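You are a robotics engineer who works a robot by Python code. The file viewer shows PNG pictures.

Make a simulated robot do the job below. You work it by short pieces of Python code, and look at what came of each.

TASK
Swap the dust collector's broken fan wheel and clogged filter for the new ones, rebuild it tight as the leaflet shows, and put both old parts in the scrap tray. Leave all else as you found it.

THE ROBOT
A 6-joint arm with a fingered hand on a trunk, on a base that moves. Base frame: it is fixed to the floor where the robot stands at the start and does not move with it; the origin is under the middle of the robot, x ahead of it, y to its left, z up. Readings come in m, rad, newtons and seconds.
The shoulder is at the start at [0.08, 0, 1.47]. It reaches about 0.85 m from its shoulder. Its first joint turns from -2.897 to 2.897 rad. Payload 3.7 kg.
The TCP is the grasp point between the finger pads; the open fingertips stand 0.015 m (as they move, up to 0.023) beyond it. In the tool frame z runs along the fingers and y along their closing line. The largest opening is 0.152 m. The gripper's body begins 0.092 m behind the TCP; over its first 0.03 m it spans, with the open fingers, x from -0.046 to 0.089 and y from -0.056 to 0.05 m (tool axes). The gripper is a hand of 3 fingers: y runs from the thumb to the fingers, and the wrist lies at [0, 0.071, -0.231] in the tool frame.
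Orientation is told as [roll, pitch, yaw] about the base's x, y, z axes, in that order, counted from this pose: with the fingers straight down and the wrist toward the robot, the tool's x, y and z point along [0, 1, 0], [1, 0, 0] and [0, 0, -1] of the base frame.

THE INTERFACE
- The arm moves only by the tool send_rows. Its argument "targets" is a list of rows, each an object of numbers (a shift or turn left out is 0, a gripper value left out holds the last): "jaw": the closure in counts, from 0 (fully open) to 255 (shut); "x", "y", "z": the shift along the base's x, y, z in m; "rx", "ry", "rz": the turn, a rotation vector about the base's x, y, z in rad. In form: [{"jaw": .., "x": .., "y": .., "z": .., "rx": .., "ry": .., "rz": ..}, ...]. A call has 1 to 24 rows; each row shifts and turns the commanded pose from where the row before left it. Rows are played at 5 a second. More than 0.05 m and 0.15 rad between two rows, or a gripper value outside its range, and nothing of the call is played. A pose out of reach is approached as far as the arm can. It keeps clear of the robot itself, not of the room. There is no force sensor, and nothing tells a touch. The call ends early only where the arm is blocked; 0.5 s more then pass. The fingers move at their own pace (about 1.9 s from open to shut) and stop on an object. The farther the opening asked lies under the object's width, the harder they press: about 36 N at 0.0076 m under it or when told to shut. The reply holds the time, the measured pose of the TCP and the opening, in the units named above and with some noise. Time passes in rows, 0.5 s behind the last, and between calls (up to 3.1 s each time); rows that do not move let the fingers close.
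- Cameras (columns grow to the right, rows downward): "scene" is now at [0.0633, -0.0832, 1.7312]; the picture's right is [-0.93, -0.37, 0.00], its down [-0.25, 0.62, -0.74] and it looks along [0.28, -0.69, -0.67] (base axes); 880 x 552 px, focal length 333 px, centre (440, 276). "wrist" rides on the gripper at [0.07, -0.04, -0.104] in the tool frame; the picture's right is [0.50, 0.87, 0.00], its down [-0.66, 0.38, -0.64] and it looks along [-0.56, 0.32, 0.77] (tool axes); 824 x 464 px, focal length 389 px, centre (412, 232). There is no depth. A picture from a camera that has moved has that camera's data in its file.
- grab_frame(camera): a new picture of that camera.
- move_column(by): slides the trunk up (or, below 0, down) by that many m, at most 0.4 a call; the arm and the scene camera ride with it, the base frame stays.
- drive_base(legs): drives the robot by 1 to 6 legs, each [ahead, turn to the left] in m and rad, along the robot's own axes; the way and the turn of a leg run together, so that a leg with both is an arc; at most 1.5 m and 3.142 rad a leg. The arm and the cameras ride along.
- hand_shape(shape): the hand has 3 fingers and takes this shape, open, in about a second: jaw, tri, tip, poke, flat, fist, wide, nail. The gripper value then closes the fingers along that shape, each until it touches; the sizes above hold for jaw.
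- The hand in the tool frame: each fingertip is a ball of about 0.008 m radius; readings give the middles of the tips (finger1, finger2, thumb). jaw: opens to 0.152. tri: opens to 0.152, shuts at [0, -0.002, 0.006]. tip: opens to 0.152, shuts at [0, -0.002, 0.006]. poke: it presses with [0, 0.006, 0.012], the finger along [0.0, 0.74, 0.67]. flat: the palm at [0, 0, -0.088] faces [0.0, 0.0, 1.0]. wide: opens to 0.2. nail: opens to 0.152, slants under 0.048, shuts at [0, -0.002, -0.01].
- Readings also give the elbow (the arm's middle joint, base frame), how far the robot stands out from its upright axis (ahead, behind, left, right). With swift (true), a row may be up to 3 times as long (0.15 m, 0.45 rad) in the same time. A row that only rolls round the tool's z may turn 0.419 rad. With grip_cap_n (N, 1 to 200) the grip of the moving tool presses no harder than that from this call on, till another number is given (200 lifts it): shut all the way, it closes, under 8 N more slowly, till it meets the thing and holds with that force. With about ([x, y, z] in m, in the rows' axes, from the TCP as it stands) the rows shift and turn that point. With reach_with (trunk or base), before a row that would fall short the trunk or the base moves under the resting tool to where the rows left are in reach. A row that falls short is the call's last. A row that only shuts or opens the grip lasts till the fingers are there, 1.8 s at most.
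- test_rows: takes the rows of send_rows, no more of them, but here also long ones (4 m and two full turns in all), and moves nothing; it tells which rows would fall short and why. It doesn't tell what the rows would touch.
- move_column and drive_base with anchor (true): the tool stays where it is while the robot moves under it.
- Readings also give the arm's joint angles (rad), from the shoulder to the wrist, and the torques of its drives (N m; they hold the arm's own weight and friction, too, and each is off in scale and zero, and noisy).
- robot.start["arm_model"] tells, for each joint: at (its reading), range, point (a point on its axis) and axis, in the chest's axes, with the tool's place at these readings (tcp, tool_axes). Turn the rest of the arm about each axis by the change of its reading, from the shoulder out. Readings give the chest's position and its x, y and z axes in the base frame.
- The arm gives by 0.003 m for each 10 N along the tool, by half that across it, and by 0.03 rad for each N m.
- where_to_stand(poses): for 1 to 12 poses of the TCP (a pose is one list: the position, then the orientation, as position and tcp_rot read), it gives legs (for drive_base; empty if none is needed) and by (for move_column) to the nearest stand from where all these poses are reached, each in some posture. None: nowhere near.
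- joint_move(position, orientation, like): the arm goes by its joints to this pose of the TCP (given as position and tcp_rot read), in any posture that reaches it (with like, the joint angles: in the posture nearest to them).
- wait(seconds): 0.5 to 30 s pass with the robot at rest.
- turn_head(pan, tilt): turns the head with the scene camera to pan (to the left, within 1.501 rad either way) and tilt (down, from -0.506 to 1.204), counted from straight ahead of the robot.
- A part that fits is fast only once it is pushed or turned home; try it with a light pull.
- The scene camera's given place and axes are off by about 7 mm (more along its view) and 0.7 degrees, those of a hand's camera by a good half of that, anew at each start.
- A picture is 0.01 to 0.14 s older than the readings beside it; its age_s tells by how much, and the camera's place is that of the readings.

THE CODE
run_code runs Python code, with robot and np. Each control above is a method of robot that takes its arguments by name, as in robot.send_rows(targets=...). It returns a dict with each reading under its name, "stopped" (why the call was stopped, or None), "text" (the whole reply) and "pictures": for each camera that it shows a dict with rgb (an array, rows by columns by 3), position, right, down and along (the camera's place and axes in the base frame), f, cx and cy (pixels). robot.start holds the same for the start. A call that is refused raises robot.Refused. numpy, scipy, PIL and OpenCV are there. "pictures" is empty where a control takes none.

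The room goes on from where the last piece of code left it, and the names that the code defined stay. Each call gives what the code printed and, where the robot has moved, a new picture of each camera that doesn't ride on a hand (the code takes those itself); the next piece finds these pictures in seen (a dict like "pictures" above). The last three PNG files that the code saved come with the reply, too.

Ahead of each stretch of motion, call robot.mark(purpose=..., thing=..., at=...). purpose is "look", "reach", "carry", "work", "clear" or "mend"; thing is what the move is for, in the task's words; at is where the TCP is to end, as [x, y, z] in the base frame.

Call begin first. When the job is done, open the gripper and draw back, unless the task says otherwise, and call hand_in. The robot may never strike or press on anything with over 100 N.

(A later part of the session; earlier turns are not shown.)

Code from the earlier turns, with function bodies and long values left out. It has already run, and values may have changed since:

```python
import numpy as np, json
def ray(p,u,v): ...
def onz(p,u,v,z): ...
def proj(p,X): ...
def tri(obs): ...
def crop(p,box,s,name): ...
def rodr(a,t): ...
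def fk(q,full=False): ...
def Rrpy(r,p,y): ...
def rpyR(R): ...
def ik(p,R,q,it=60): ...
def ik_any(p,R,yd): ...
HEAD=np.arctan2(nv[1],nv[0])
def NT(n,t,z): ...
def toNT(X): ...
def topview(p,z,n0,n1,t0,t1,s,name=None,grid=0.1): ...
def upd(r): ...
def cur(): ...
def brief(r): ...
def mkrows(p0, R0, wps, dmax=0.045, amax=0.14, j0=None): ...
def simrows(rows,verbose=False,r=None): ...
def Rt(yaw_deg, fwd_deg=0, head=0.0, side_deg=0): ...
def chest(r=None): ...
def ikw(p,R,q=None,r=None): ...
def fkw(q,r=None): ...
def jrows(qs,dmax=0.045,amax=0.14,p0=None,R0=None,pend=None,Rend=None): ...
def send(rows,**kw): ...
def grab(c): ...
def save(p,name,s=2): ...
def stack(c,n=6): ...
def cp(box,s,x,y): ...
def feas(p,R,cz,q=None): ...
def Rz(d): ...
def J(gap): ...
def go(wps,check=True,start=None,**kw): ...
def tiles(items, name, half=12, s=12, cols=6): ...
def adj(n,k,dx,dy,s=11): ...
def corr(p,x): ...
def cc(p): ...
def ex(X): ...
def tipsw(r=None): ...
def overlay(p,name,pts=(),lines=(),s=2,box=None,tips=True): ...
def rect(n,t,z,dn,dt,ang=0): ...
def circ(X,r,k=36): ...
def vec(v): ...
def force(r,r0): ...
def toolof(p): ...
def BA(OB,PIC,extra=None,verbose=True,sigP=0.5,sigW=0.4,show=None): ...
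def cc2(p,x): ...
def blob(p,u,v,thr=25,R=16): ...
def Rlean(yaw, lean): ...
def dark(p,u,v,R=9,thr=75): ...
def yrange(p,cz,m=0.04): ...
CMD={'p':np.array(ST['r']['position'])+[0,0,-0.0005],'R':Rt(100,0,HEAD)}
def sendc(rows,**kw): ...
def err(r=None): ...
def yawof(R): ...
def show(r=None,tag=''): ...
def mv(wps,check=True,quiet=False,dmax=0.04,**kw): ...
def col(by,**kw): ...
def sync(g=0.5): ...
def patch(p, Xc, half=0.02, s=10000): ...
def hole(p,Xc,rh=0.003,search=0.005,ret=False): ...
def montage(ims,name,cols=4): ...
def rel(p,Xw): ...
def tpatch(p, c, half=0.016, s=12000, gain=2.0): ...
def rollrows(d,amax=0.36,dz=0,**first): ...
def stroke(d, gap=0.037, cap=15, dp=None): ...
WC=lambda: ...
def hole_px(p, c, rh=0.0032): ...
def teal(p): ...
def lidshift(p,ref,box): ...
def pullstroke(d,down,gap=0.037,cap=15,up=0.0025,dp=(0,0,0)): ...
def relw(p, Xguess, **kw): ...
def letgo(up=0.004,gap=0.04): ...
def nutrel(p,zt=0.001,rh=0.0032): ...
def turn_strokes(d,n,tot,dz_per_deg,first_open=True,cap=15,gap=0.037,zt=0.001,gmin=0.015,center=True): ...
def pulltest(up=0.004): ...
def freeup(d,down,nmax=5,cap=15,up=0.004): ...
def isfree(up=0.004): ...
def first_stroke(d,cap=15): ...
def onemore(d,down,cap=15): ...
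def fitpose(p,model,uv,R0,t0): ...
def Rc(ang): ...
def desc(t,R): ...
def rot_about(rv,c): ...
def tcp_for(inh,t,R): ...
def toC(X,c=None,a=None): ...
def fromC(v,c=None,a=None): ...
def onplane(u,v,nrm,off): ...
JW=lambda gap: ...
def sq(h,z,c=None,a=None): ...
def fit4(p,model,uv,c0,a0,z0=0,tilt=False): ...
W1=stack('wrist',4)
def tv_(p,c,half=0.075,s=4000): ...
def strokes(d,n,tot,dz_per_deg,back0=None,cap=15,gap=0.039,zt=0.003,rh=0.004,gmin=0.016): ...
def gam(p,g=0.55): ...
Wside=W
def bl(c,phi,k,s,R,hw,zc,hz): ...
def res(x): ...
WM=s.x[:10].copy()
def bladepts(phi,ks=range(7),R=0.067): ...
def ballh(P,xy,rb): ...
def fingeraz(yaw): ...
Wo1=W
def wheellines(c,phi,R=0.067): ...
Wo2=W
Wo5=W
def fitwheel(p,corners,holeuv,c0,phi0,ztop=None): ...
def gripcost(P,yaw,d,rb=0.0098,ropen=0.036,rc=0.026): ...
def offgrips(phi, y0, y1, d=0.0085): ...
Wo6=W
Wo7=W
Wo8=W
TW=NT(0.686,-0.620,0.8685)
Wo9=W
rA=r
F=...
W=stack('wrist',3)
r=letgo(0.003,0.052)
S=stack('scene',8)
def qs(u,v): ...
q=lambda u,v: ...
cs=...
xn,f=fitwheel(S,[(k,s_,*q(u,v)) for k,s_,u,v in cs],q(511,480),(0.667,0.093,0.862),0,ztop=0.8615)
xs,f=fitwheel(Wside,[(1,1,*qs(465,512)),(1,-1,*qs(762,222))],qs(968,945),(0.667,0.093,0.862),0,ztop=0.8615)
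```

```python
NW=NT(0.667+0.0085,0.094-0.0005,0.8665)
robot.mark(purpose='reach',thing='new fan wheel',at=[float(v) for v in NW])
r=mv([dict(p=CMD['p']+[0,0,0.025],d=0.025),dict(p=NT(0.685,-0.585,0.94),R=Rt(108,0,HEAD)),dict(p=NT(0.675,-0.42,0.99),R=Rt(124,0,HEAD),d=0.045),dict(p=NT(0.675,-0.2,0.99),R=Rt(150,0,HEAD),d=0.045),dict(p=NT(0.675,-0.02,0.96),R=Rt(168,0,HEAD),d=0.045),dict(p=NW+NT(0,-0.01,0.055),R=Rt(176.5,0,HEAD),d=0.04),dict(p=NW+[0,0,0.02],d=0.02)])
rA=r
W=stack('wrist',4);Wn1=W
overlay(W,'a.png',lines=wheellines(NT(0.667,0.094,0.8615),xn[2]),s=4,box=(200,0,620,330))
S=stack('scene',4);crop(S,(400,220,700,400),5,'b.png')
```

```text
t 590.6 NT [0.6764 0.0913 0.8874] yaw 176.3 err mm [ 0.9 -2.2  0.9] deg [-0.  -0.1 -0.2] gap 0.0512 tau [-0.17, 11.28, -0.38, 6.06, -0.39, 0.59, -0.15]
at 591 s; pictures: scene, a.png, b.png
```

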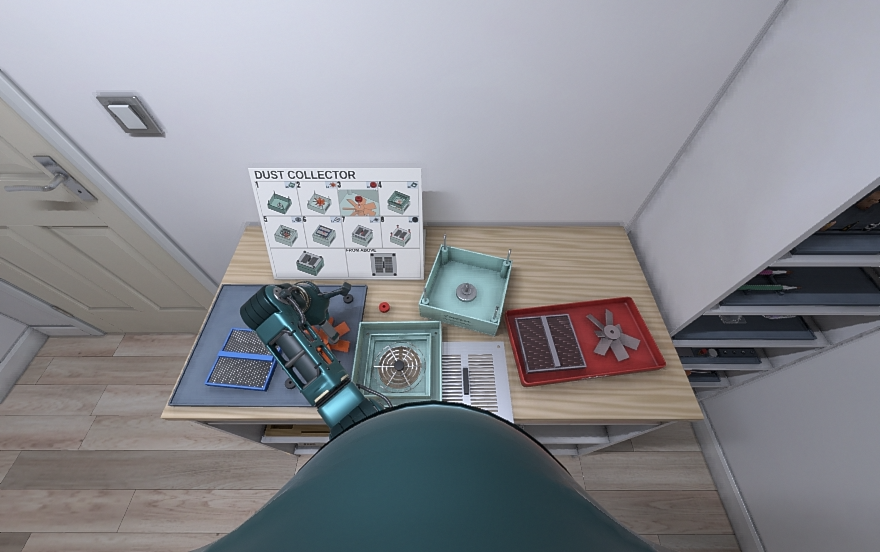

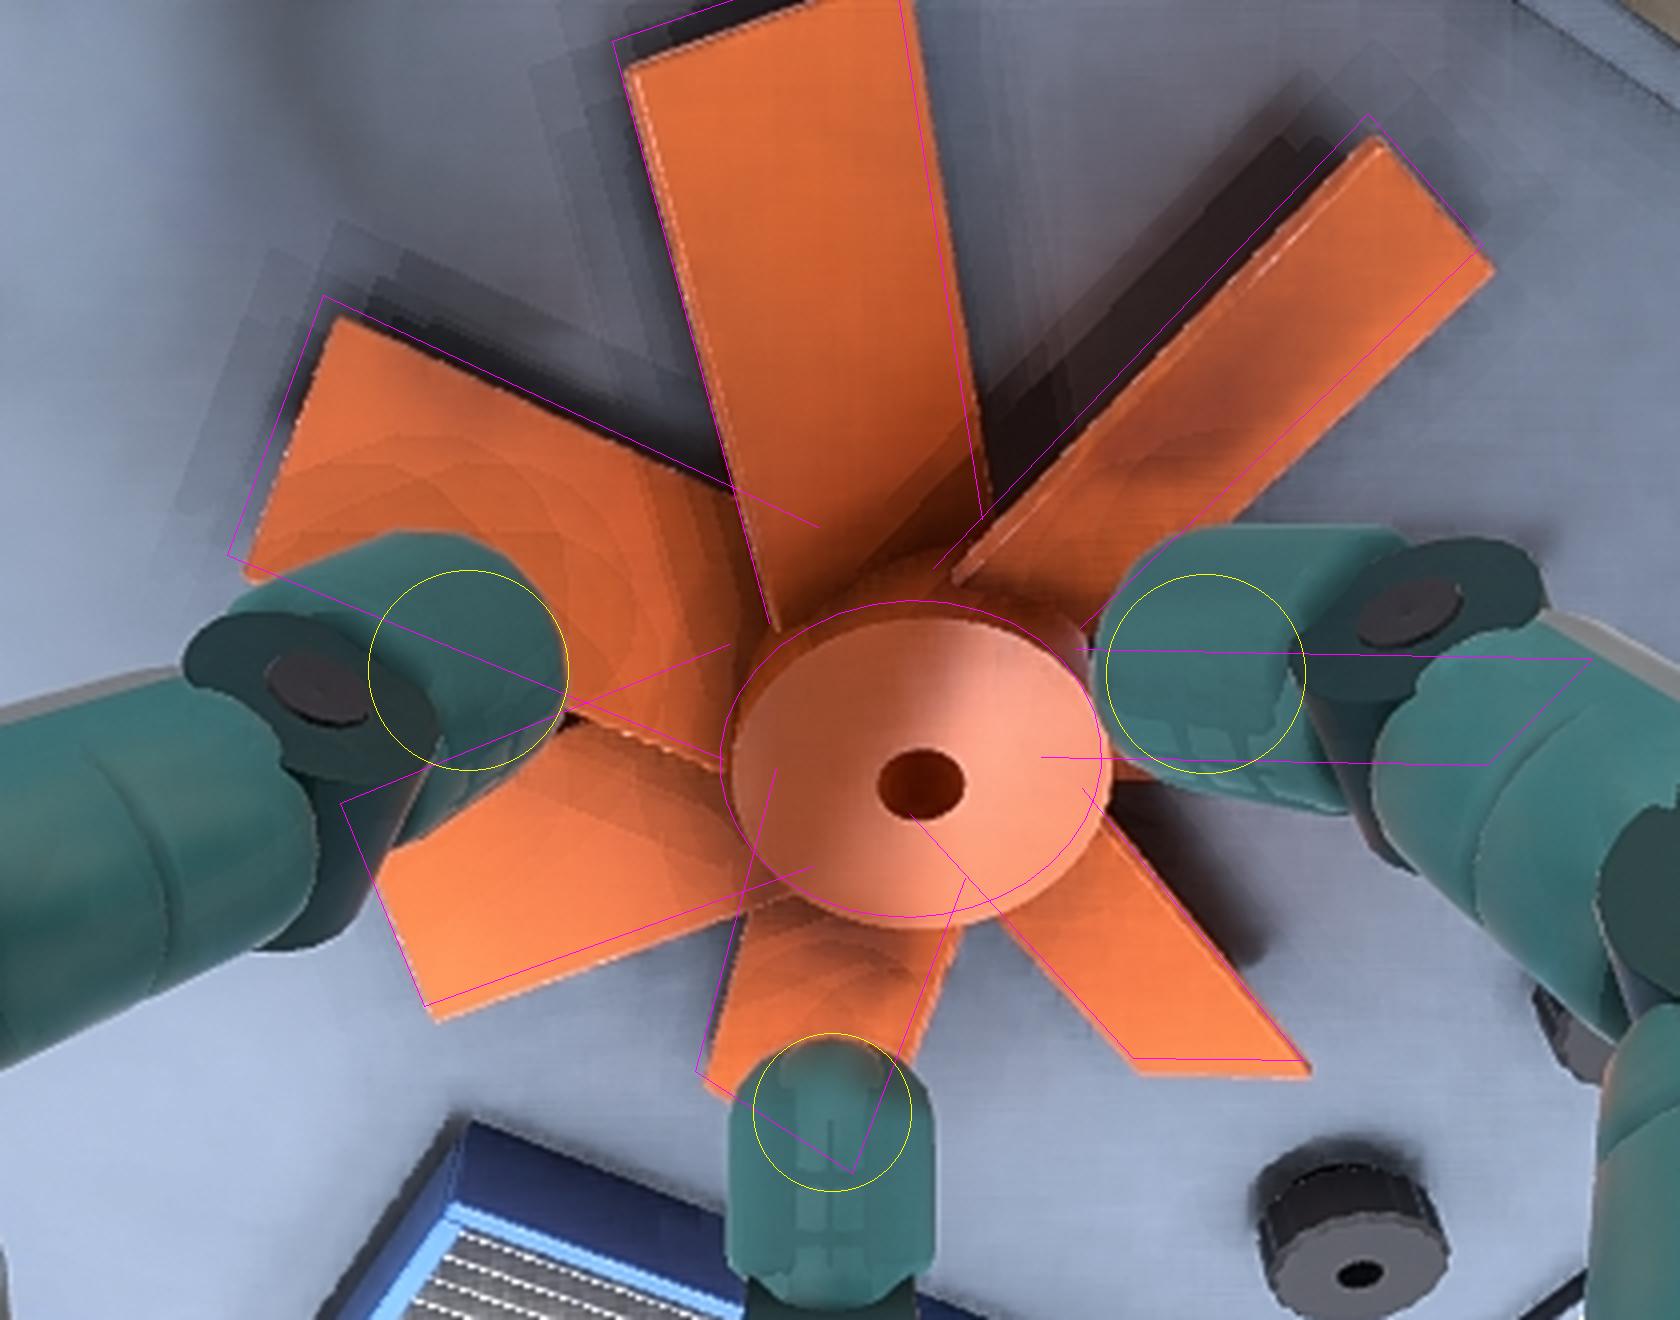

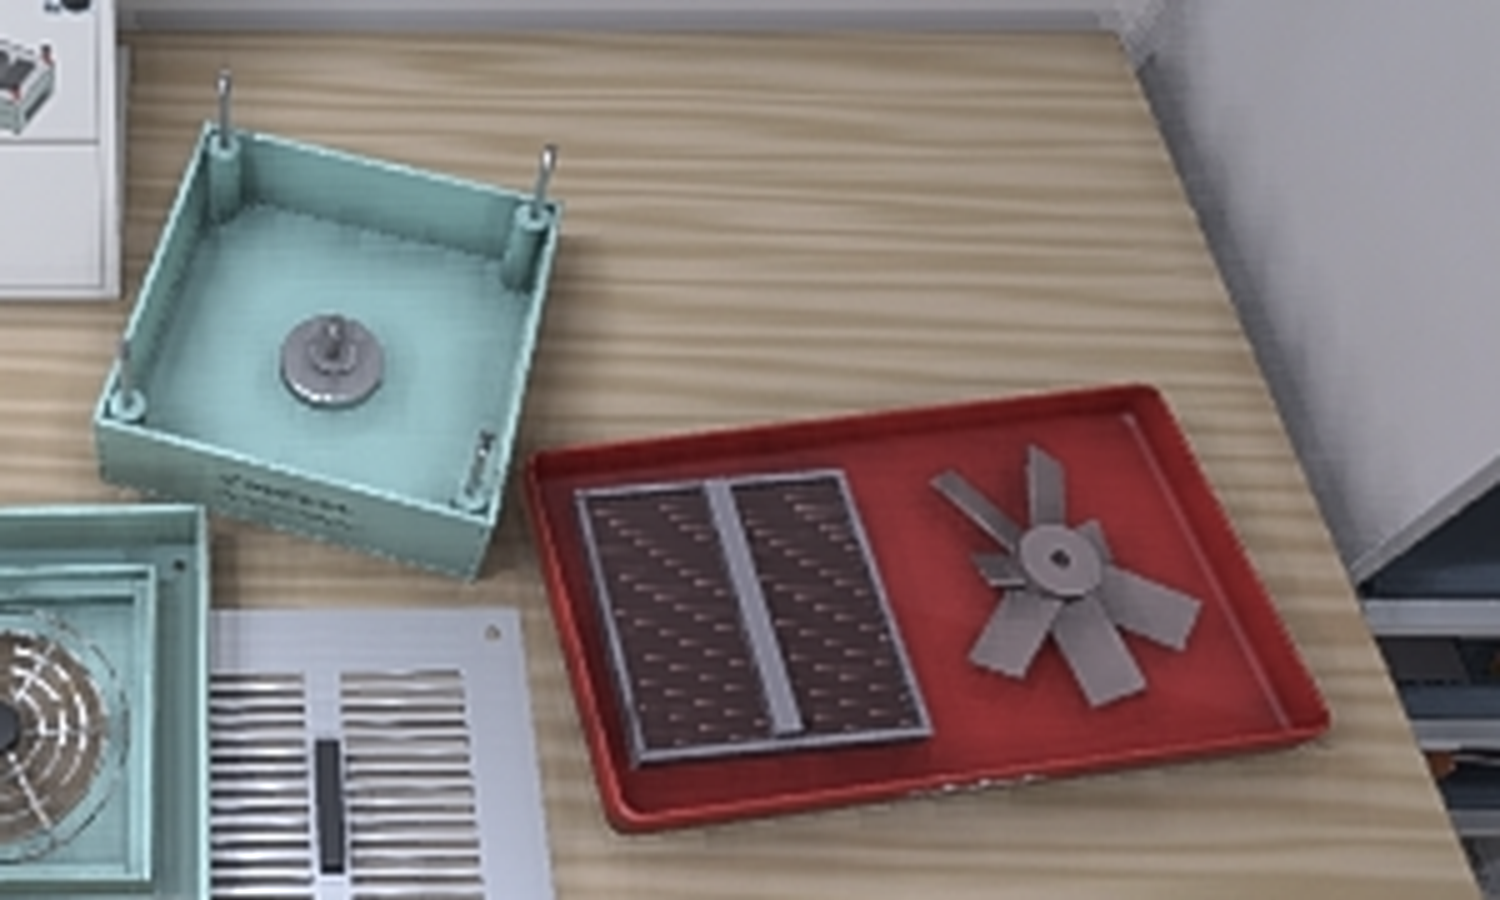

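```python
q=lambda u,v:(200+u/4,v/4)
cs=[(0,-1,338,317),(0,1,245,577),(1,1,630,72),(2,1,1380,145),(2,-1,1494,268),(4,1,1305,1075),(4,-1,1138,1073),(5,-1,704,1087),(6,1,436,1020)]
xw,f=fitwheel(Wn1,[(k,s_,*q(u,v)) for k,s_,u,v in cs],q(921,784),(0.667,0.093,0.862),0);print(xw.round(4),f,toNT(toolof(Wn1)[0]),toNT(CMD['p']))
print(tri([(cc(Wn1),*q(921,784)),(cc(Wside),*qs(968,945)),(cc(S),285+511/14,305+480/14)]))
# old wheel as held (reference for a good grip)
xg,f=fitwheel(Wo8,[(0,1,*q(440,167)),(0,-1,*q(745,8)),(1,1,*q(1303,120)),(1,-1,*q(1474,241)),(2,1,*q(1662,685)),(5,1,*q(430,1181))],q(897,893),(0.81,-0.263,0.892),-105);print(xg.round(4),f,toNT(toolof(Wo8)[0]),rel(Wo8,NT(xg[0],xg[1],xg[3])))
```

```text
[ 0.665   0.0954 -0.6139  0.8614] [ 0.5  0.1 -0.2 -0.9  0.2 -0.6 -0.2 -0.7 -1.   0.3  0.8 -0.4  0.4 -0.7  0.1 -1.2 -0.2 -0.5 -0.1  2.2 -0. ] [0.6771 0.0914 0.8868] [0.6755 0.0935 0.8865]
(array([ 0.6624, -0.1182,  0.8625]), [array([-0.9, -1. ]), array([-0.7,  1.9]), array([0.2, 0.4])])
[   0.8113   -0.2623 -103.9503    0.8923] [-0.4 -0.  -0.6  0.2  0.4  0.1  0.1 -0.6  0.4  0.8  1.1 -2.5 -0.4  0.7  0. ] [ 0.8124 -0.2716  0.8987] [-0.0032  0.0089  0.0064]
at 591 s; pictures: none, as the robot has not moved
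```

```python
Rn=Rt(172,0,HEAD);hubN=NT(xw[0],xw[1],xw[3])
tgn=hubN-Rn@np.array([-0.0015,0.0087,0.0060])+NT(-0.0008,0.001,0)
r=mv([dict(p=tgn+[0,0,0.008],R=Rn,d=0.007),dict(p=tgn+[0,0,0.0005],d=0.004)]);print(force(r,rA).round(1),r['fingertips'])
W=stack('wrist',4);Wn2=W
hh=hole(W,hubN,rh=0.0045);print(toNT(hh),rel(W,hh),toNT(toolof(W)[0]))
overlay(W,'a.png',lines=wheellines(hh,xw[2]),s=4,box=(200,0,620,330))
```

```text
t 591.6 NT [0.6721 0.0949 0.8685] yaw 172.2 err mm [-0.6  1.1  0.6] deg [ 0.1 -0.   0.2] gap 0.0512 tau [-0.08, 10.88, -0.23, 6.05, -0.37, 0.48, -0.15]
[-0.3 -0.2 -0.1] [[0.0293, 0.0176, 0.0062], [-0.0297, 0.0166, 0.0051], [0.0002, -0.034, 0.0056]]
[0.6655 0.0952 0.8614] [-0.0004  0.0081  0.0063] [0.6735 0.0937 0.8677]
at 592 s; pictures: scene, a.png
```

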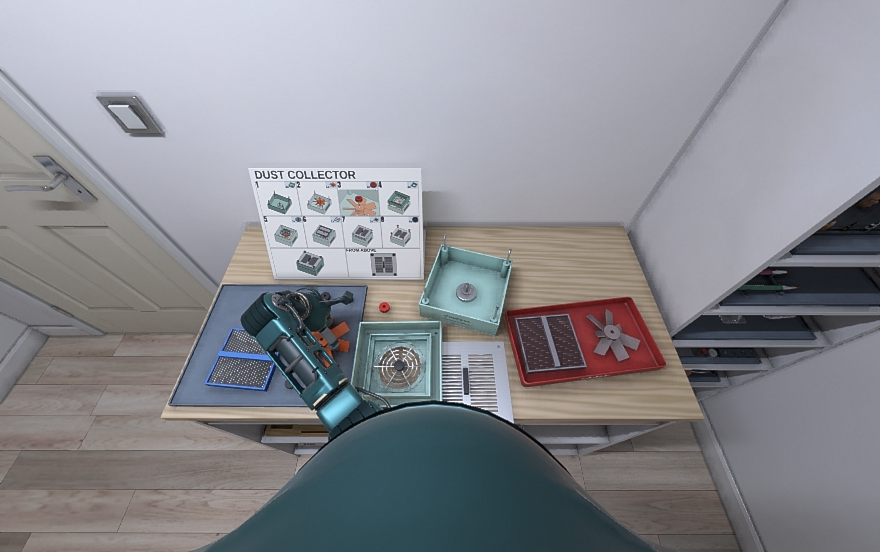

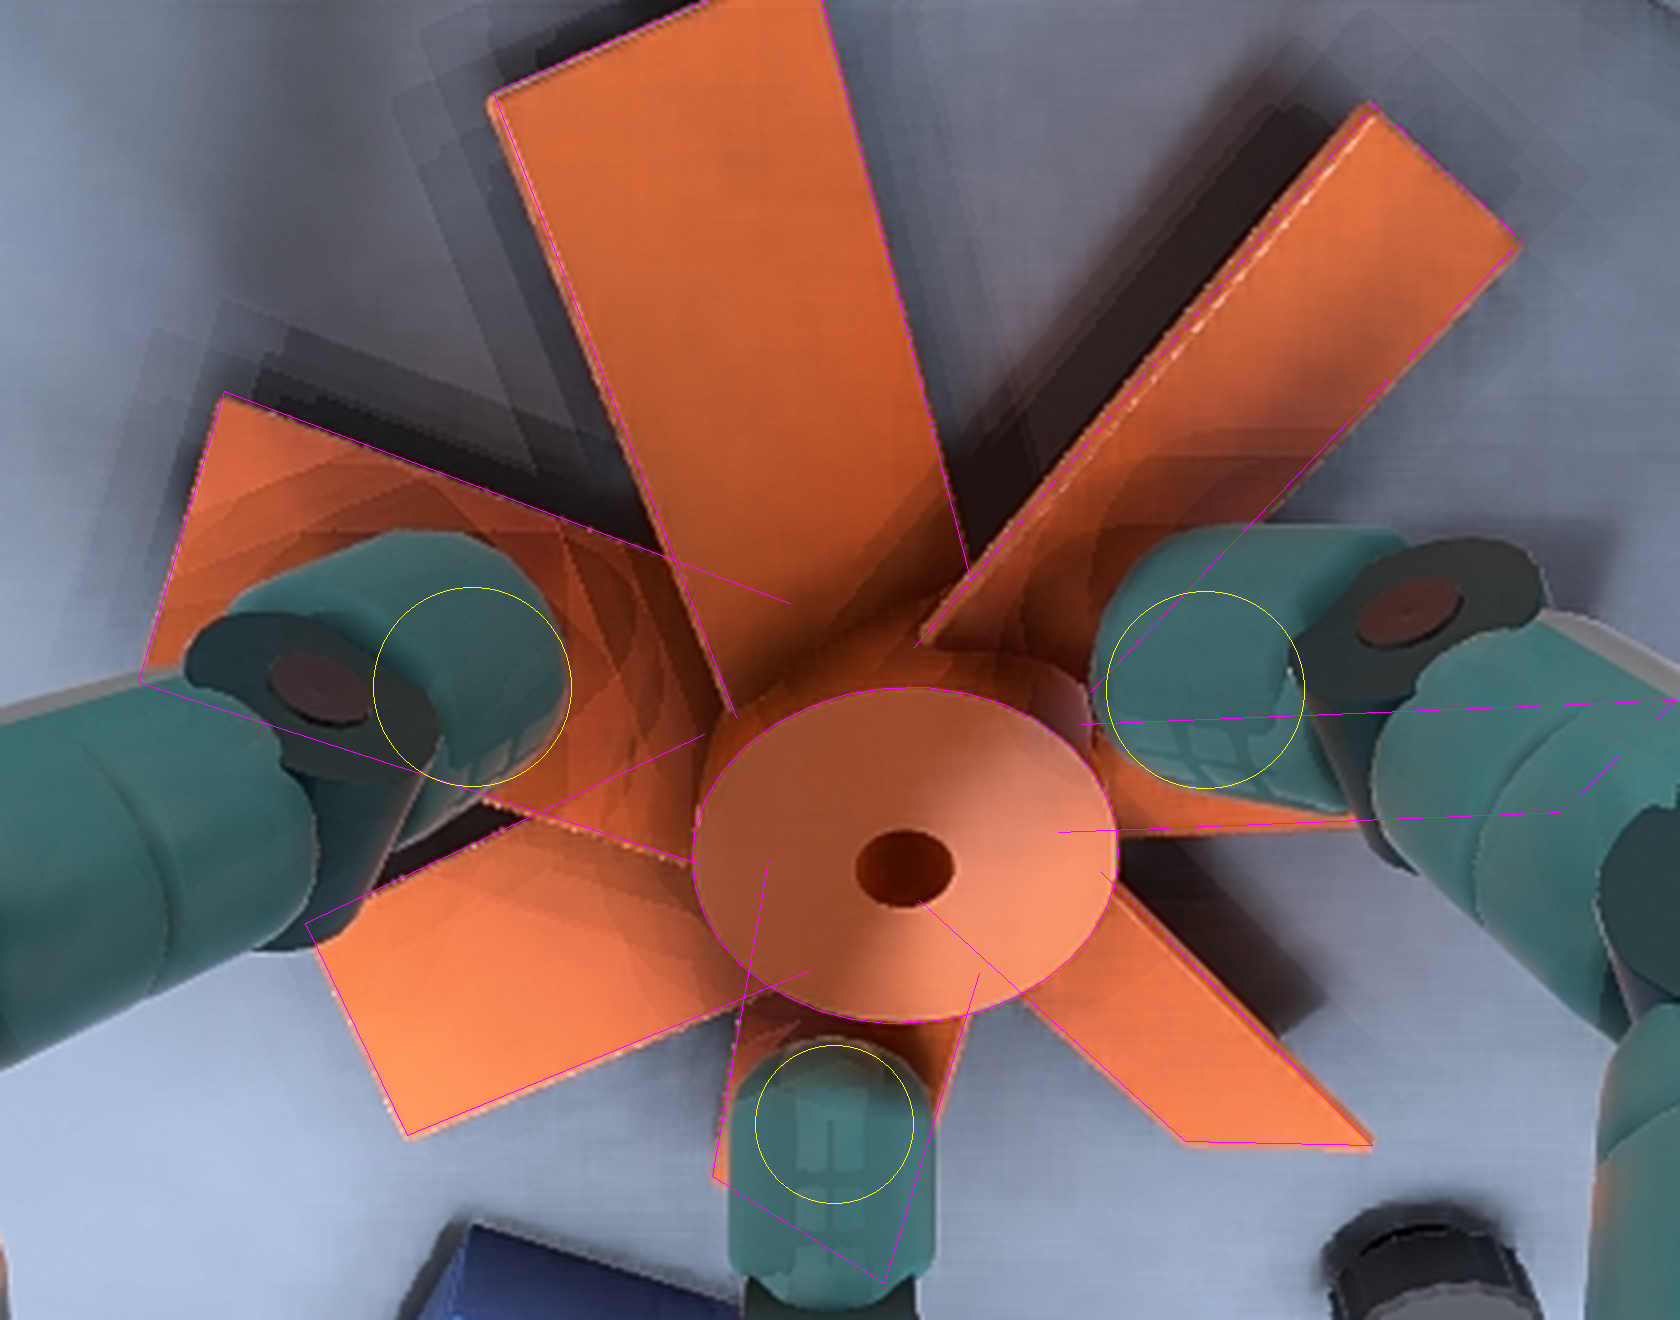

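```python
r=sendc([dict(z=-0.0018),dict(jaw=255),dict(),dict(),dict()],grip_cap_n=6);show(r);print(force(r,rA).round(1),r['fingertips'],np.hypot(*np.array(r['fingertips'])[:,:2].T).round(4))
W=stack('wrist',4);Wn3=W
hh=hole(W,hubN,rh=0.0045,search=0.009);print(toNT(hh),rel(W,hh),toNT(toolof(W)[0]))
overlay(W,'a.png',lines=wheellines(hh,xw[2]),s=4,box=(200,0,620,330))
```

```text
t 593.1 NT [0.6715 0.0952 0.8683] yaw 172.2 err mm [-1.2  1.5  2.2] deg [ 0.  -0.   0.2] gap 0.0301 tau [-0.66, 10.93, -0.2, 4.82, -0.1, 0.73, -0.05]
[ 0.8  1.2 -3.8] [[0.0221, 0.0118, 0.0076], [-0.028, 0.0158, 0.0073], [0.0002, -0.0221, 0.0073]] [0.0251 0.0322 0.0221]
[0.6639 0.0992 0.8614] [-0.0042  0.0094  0.0062] [0.6726 0.0938 0.8676]
at 593 s; pictures: scene, a.png
```

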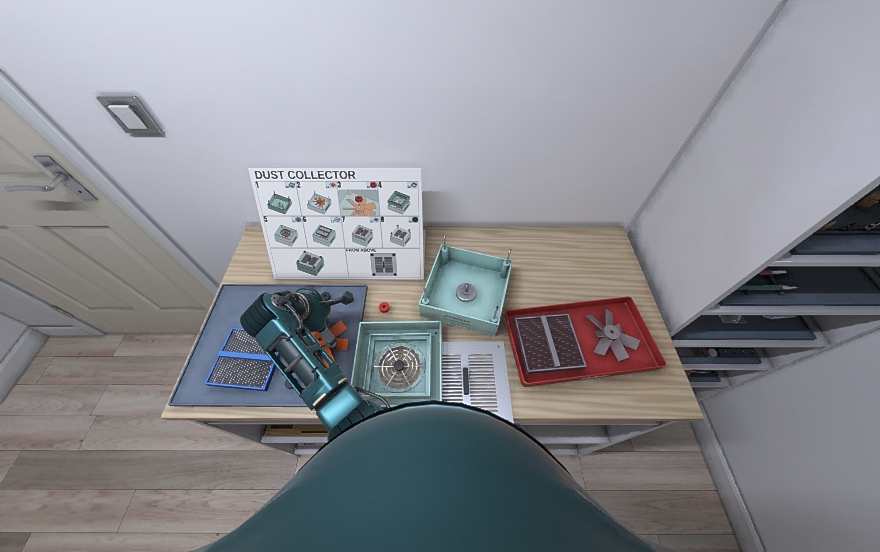

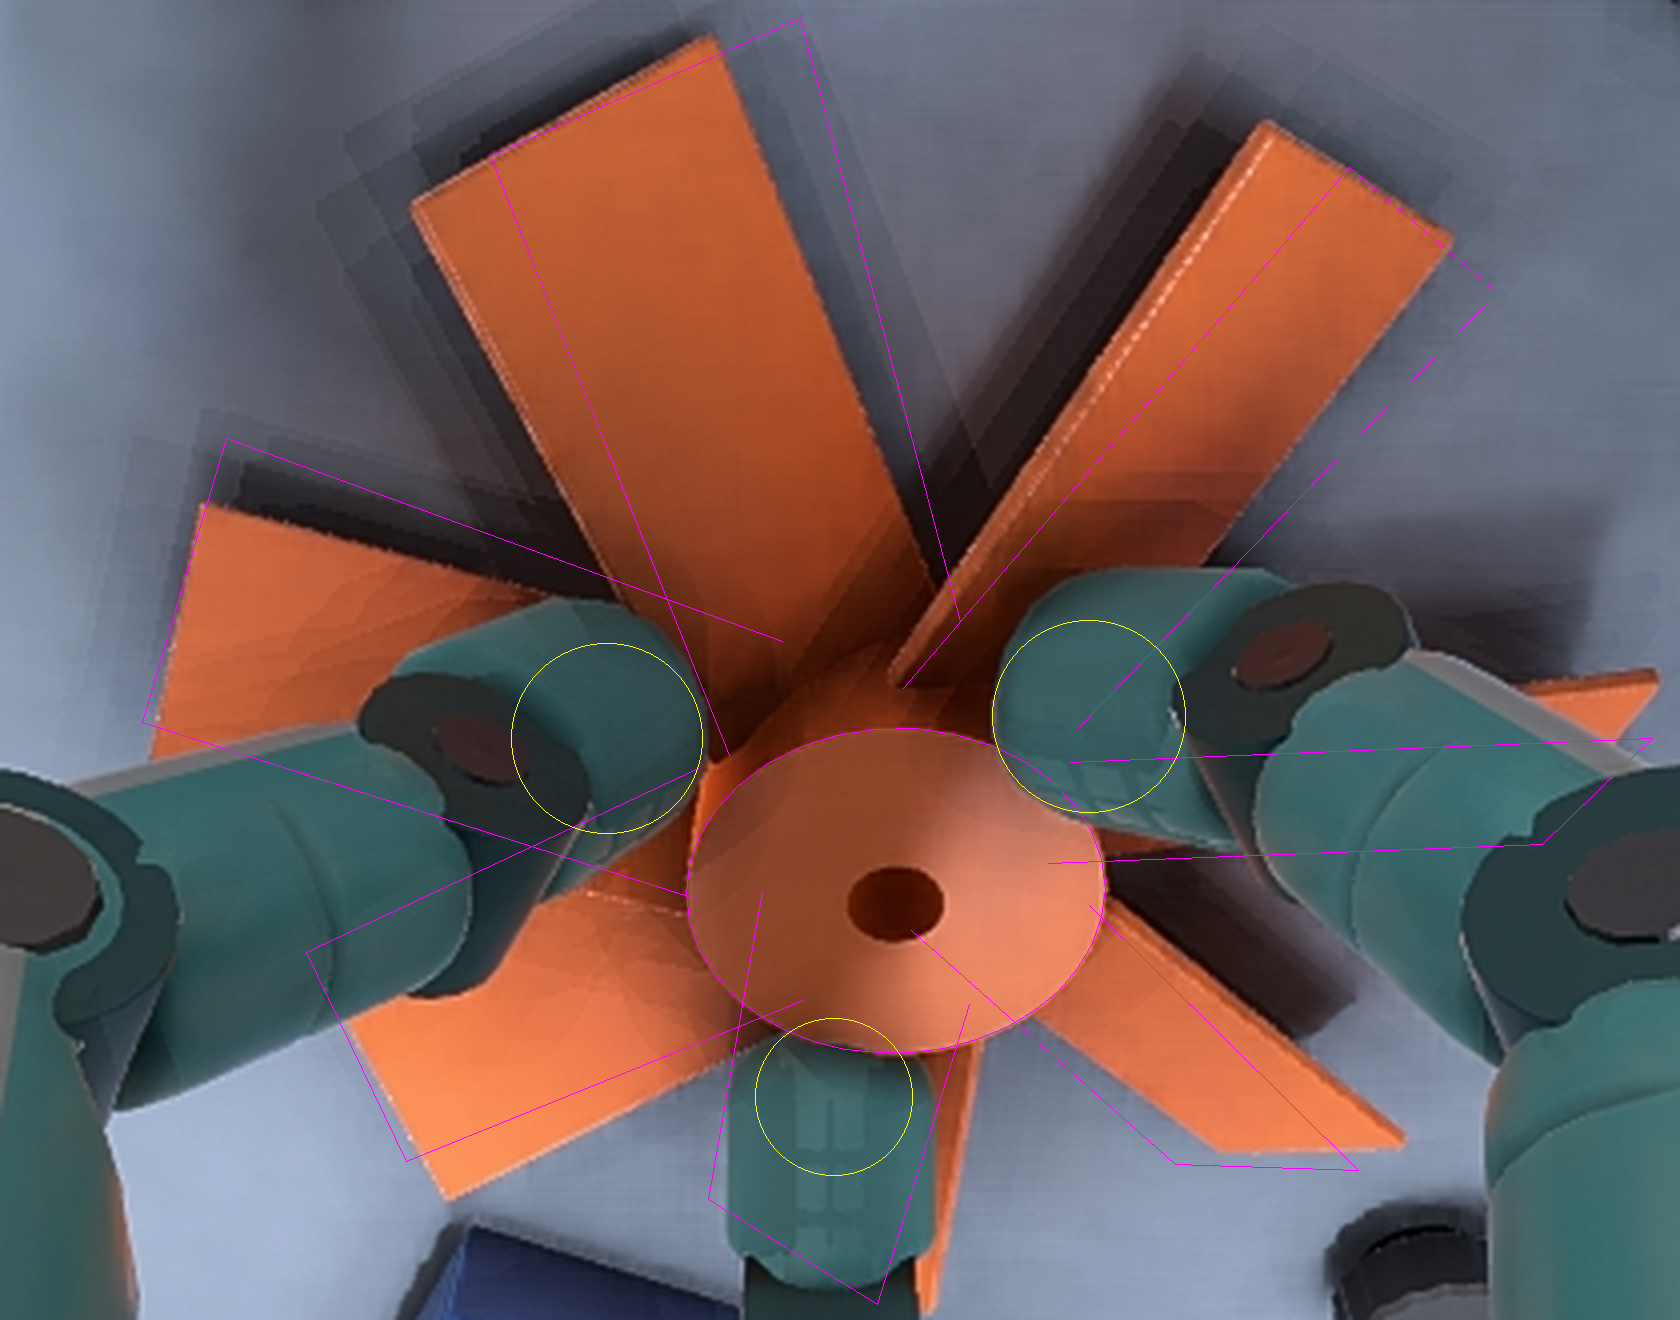

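```python
r=sendc([dict(jaw=255),dict(),dict(),dict()],grip_cap_n=10);show(r);print(force(r,rA).round(1),r['fingertips'],np.hypot(*np.array(r['fingertips'])[:,:2].T).round(4))
W=stack('wrist',4);Wn4=W
hh=hole(W,hubN,rh=0.0045,search=0.009);print(toNT(hh),rel(W,hh),toNT(toolof(W)[0]))
overlay(W,'a.png',lines=wheellines(hh,xw[2]+5),s=4,box=(200,0,620,330))
```

```text
t 594.0 NT [0.6739 0.0952 0.8679] yaw 172.2 err mm [1.2 1.4 1.8] deg [ 0.1 -0.1  0.2] gap 0.0293 tau [0.09, 9.78, -0.42, 4.81, -0.31, 0.46, -0.15]
[ 0.7 -0.2 -4.1] [[0.0187, 0.0111, 0.0072], [-0.0258, 0.0148, 0.0063], [-0.0004, -0.0172, 0.0053]] [0.0217 0.0297 0.0172]
[0.6654 0.1009 0.8614] [-0.0052  0.0082  0.0069] [0.6728 0.0947 0.8683]
at 594 s; pictures: scene, a.png
```

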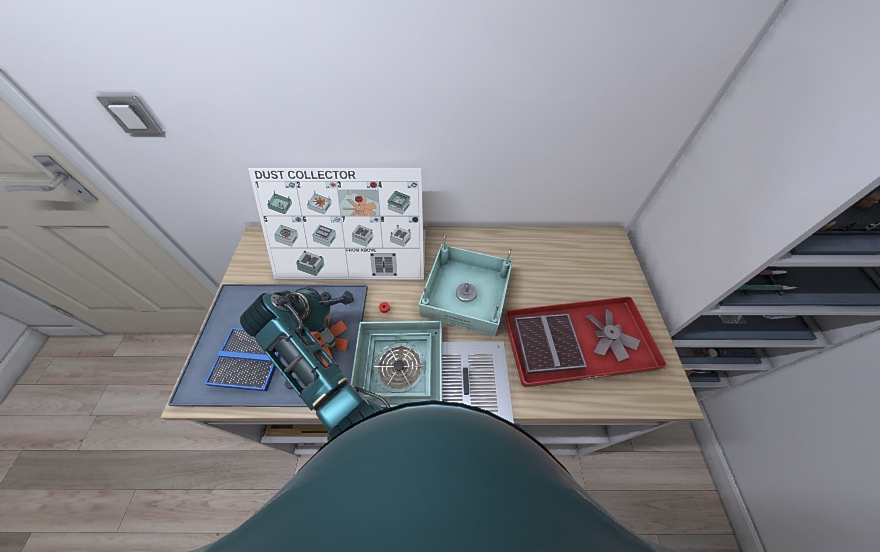

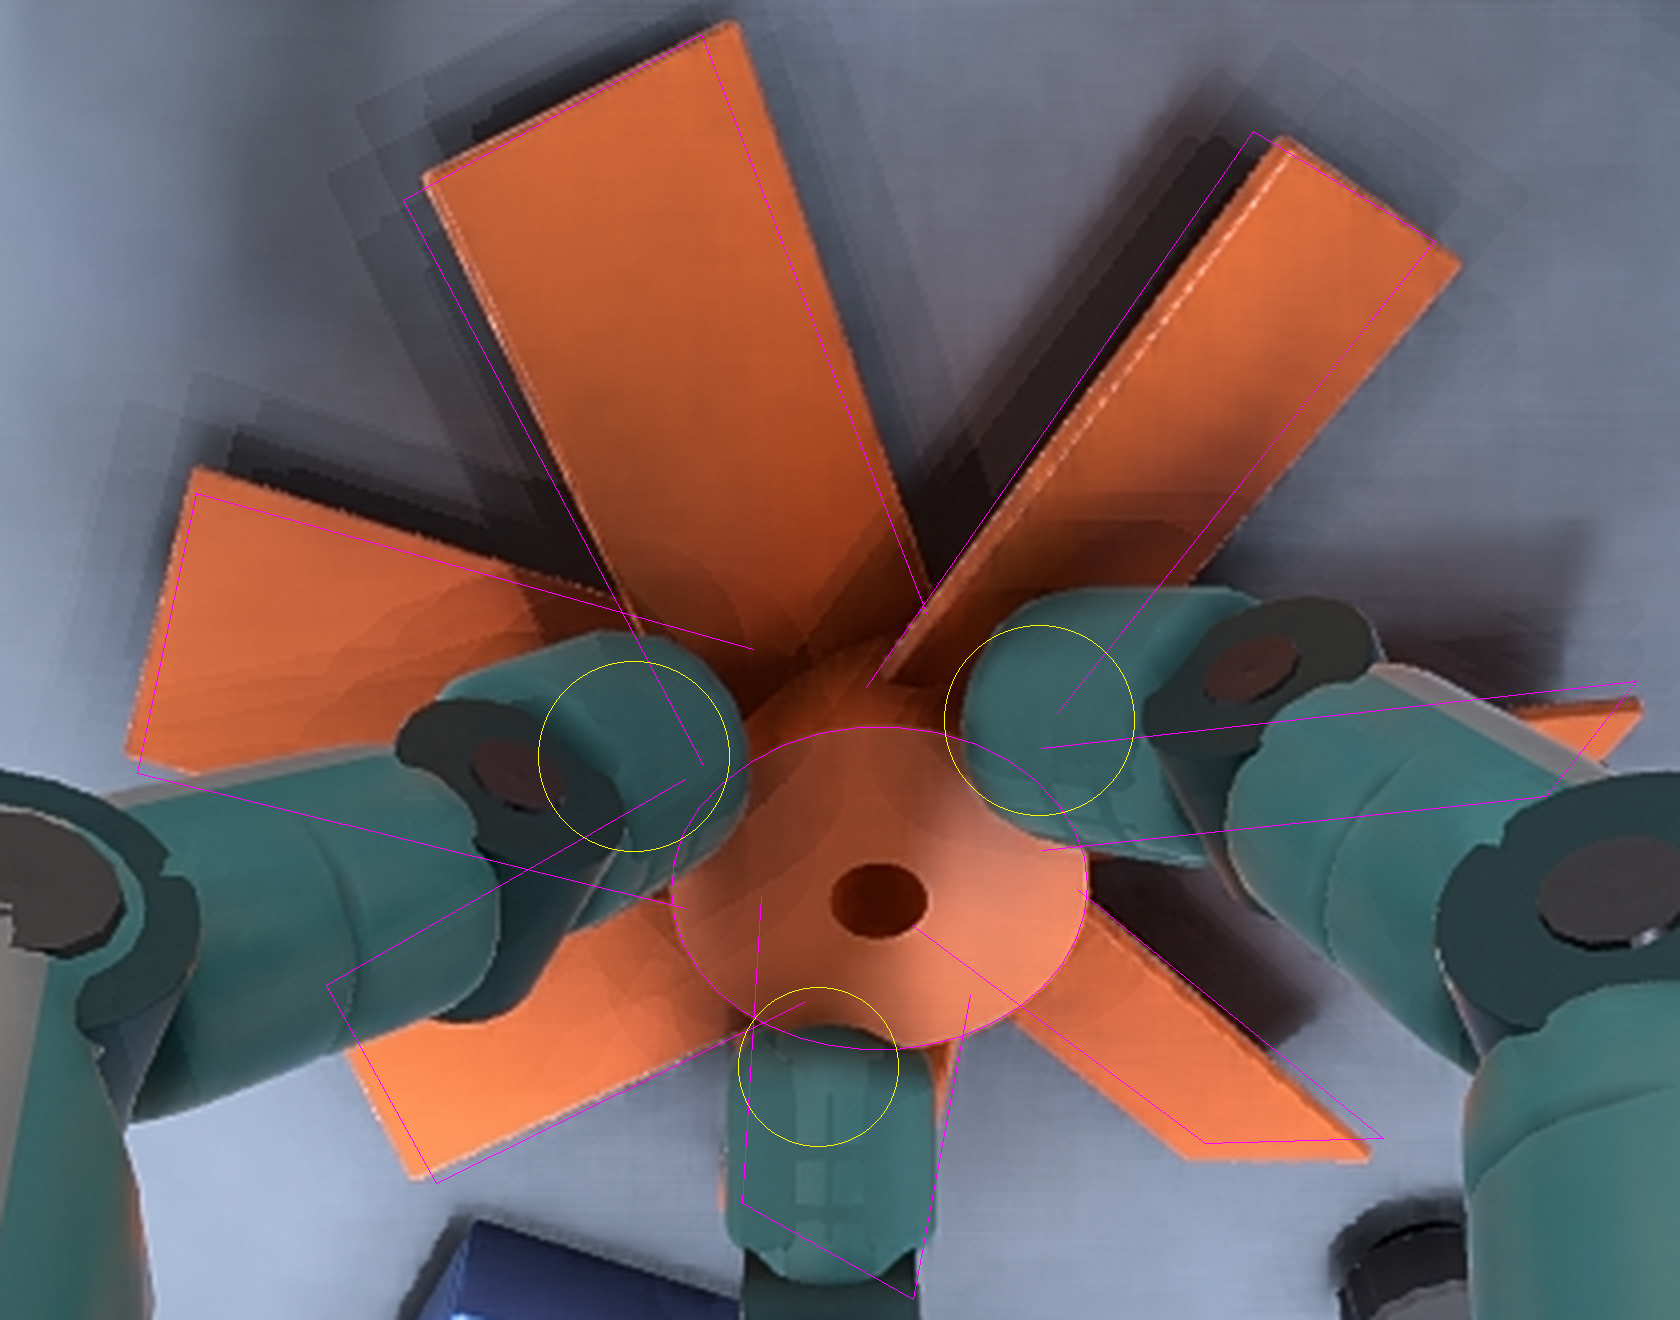

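```python
robot.mark(purpose='carry',thing='new fan wheel',at=[float(v) for v in NT(0.815,-0.271,0.882)])
r=mv([dict(p=CMD['p']+[0,0,0.012],d=0.005),dict(p=CMD['p']+[0,0,0.05],d=0.02)]);print(force(r,rA).round(1),r['fingertips'],np.hypot(*np.array(r['fingertips'])[:,:2].T).round(4))
W=stack('wrist',4);Wn5=W
crop(W,(200,0,620,330),4,'a.png')
```

```text
t 595.4 NT [0.6719 0.0942 0.9189] yaw 172.2 err mm [-0.8  0.4  2.8] deg [ 0.2 -0.1  0.2] gap 0.0293 tau [0.0, 12.47, -0.36, 5.42, -0.4, 0.59, -0.2]
[ 0.2 -0.2 -0.5] [[0.0187, 0.0111, 0.0072], [-0.0258, 0.0148, 0.0063], [0.0004, -0.0155, 0.0056]] [0.0217 0.0297 0.0155]
at 595 s; pictures: scene, a.png
```

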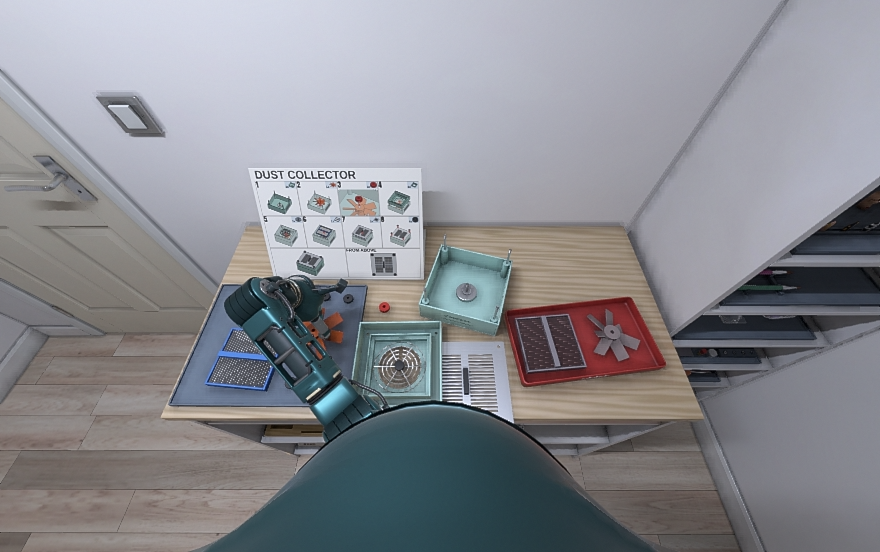

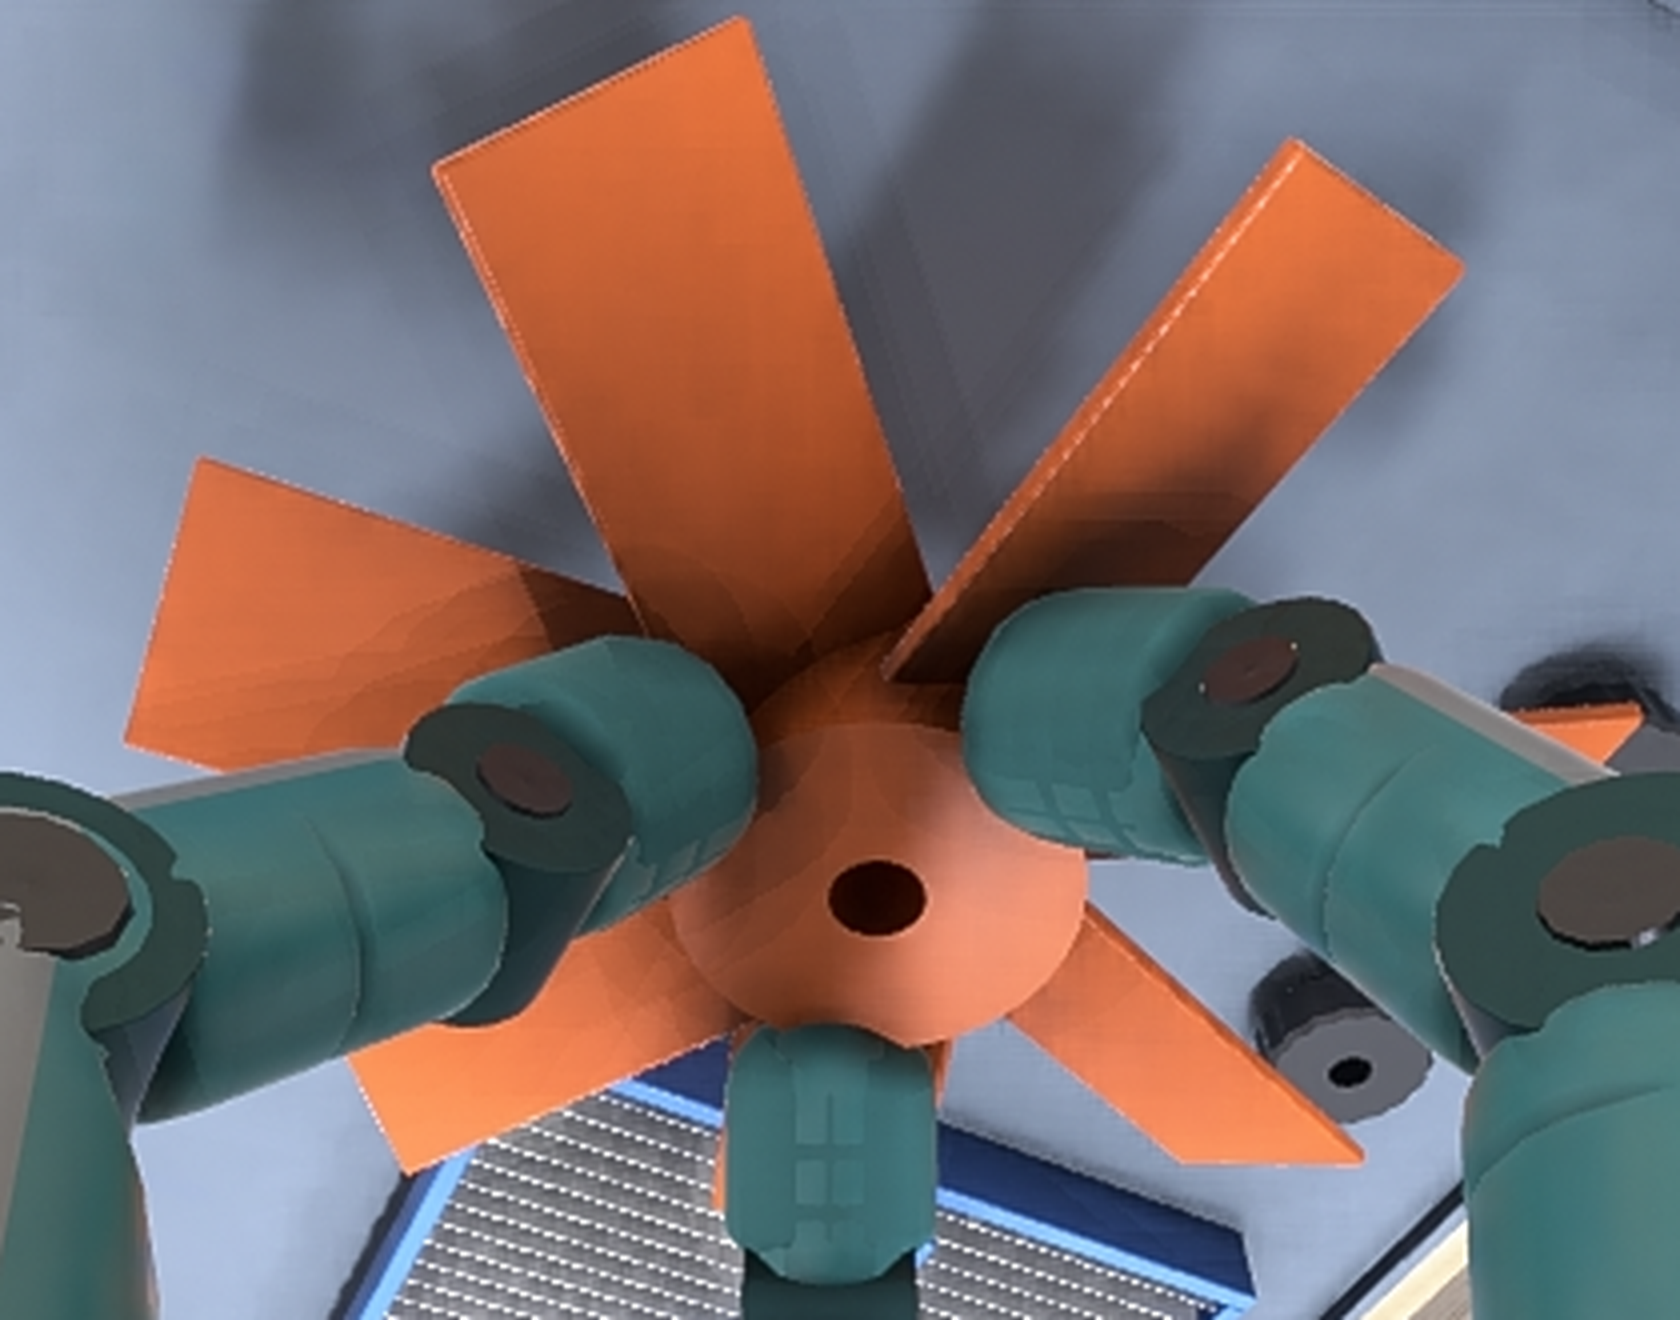

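```python
q=lambda u,v:(200+u/4,v/4)
def wheelmodel(cs): 
    return [[WM[3]*np.cos(np.radians(-k*360/7))-s_*WM[4]*np.sin(np.radians(-k*360/7)),WM[3]*np.sin(np.radians(-k*360/7))+s_*WM[4]*np.cos(np.radians(-k*360/7)),-0.0124+s_*WM[6]] for k,s_,u,v in cs]
def inhand(p,cs,holeuv,phi):
    t_,R_=toolof(p)
    t,R,f=fitpose(p,wheelmodel(cs)+[[0,0,0]]*2,[q(u,v) for k,s_,u,v in cs]+[q(*holeuv)]*2,Rc(phi),t_+R_@np.array([0,0.008,0.007]))
    print(desc(t,R),f);return R_.T@(t-t_),R_.T@R
cs=[(0,-1,201,457),(0,1,124,741),(1,1,437,174),(1,-1,745,19),(2,1,1300,147),(2,-1,1464,266),(3,1,1641,712),(4,1,1358,1161),(4,-1,1181,1162),(6,1,409,1175)]
inW=inhand(Wn5,cs,(877,898),3);print(inW[0],inW[1][:,2], 'bottom',inW[0]-0.025*inW[1][:,2])
cs0=[(0,-1,338,317),(0,1,245,577),(1,1,630,72),(2,1,1380,145),(2,-1,1494,268),(4,1,1305,1075),(4,-1,1138,1073),(5,-1,704,1087),(6,1,436,1020)]
inhand(Wn1,cs0,(921,784),0)
ob=[(Wo1,230+709/4,20+703/4),(Wo2,230+715/4,20+811/4),(Wo5,*q(841,836)),(Wo6,*q(929,957)),(Wo7,*q(903,971)),(W1,813/2,134.5/2)]
print(tri([(cc(p),u,v) for p,u,v in ob]))
for p,u,v in ob: print(toNT(onz(cc(p),u,v,0.886)).round(4))
save(Wo9,'a.png',2);save(Wo8,'b.png',2)
```

```text
pos [0.6654 0.0999 0.9136] ang 1.4 tilt(front up, left up) 0.2 0.3 [-0.3  0.4  0.5  0.   0.4 -1.6 -0.1  0.1 -0.3 -0.2 -0.6  0.3 -0.6  0.5  1.  -0.3  0.2 -0.8 -0.4 -0.8  0.2  1.2  0.2  1.2]
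[-0.0049  0.0079  0.0063] [ 0.0021 -0.0055 -1.    ] bottom [-0.0049  0.008   0.0313]
pos [0.665  0.0954 0.8615] ang -0.6 tilt(front up, left up) -0.1 0.1 [ 0.4  0.2 -0.3 -0.7  0.4 -0.5 -0.1 -0.6 -1.1  0.4  0.8 -0.2  0.3 -0.4  0.  -0.8 -0.3 -0.   0.1  1.3  0.1  1.3]
(array([ 0.6881, -0.5022,  0.8871]), [array([ 1.9, -0.8]), array([1.2, 1.5]), array([1.7, 1.5]), array([-4.3,  2.2]), array([-2.4, -2.3]), array([-0.4, -1.9])])
[ 0.8116 -0.2626  0.886 ]
[ 0.8108 -0.263   0.886 ]
[ 0.8109 -0.2632  0.886 ]
[ 0.8091 -0.2621  0.886 ]
[ 0.8107 -0.2607  0.886 ]
[ 0.8118 -0.2625  0.886 ]
at 595 s; pictures: a.png, b.png
```

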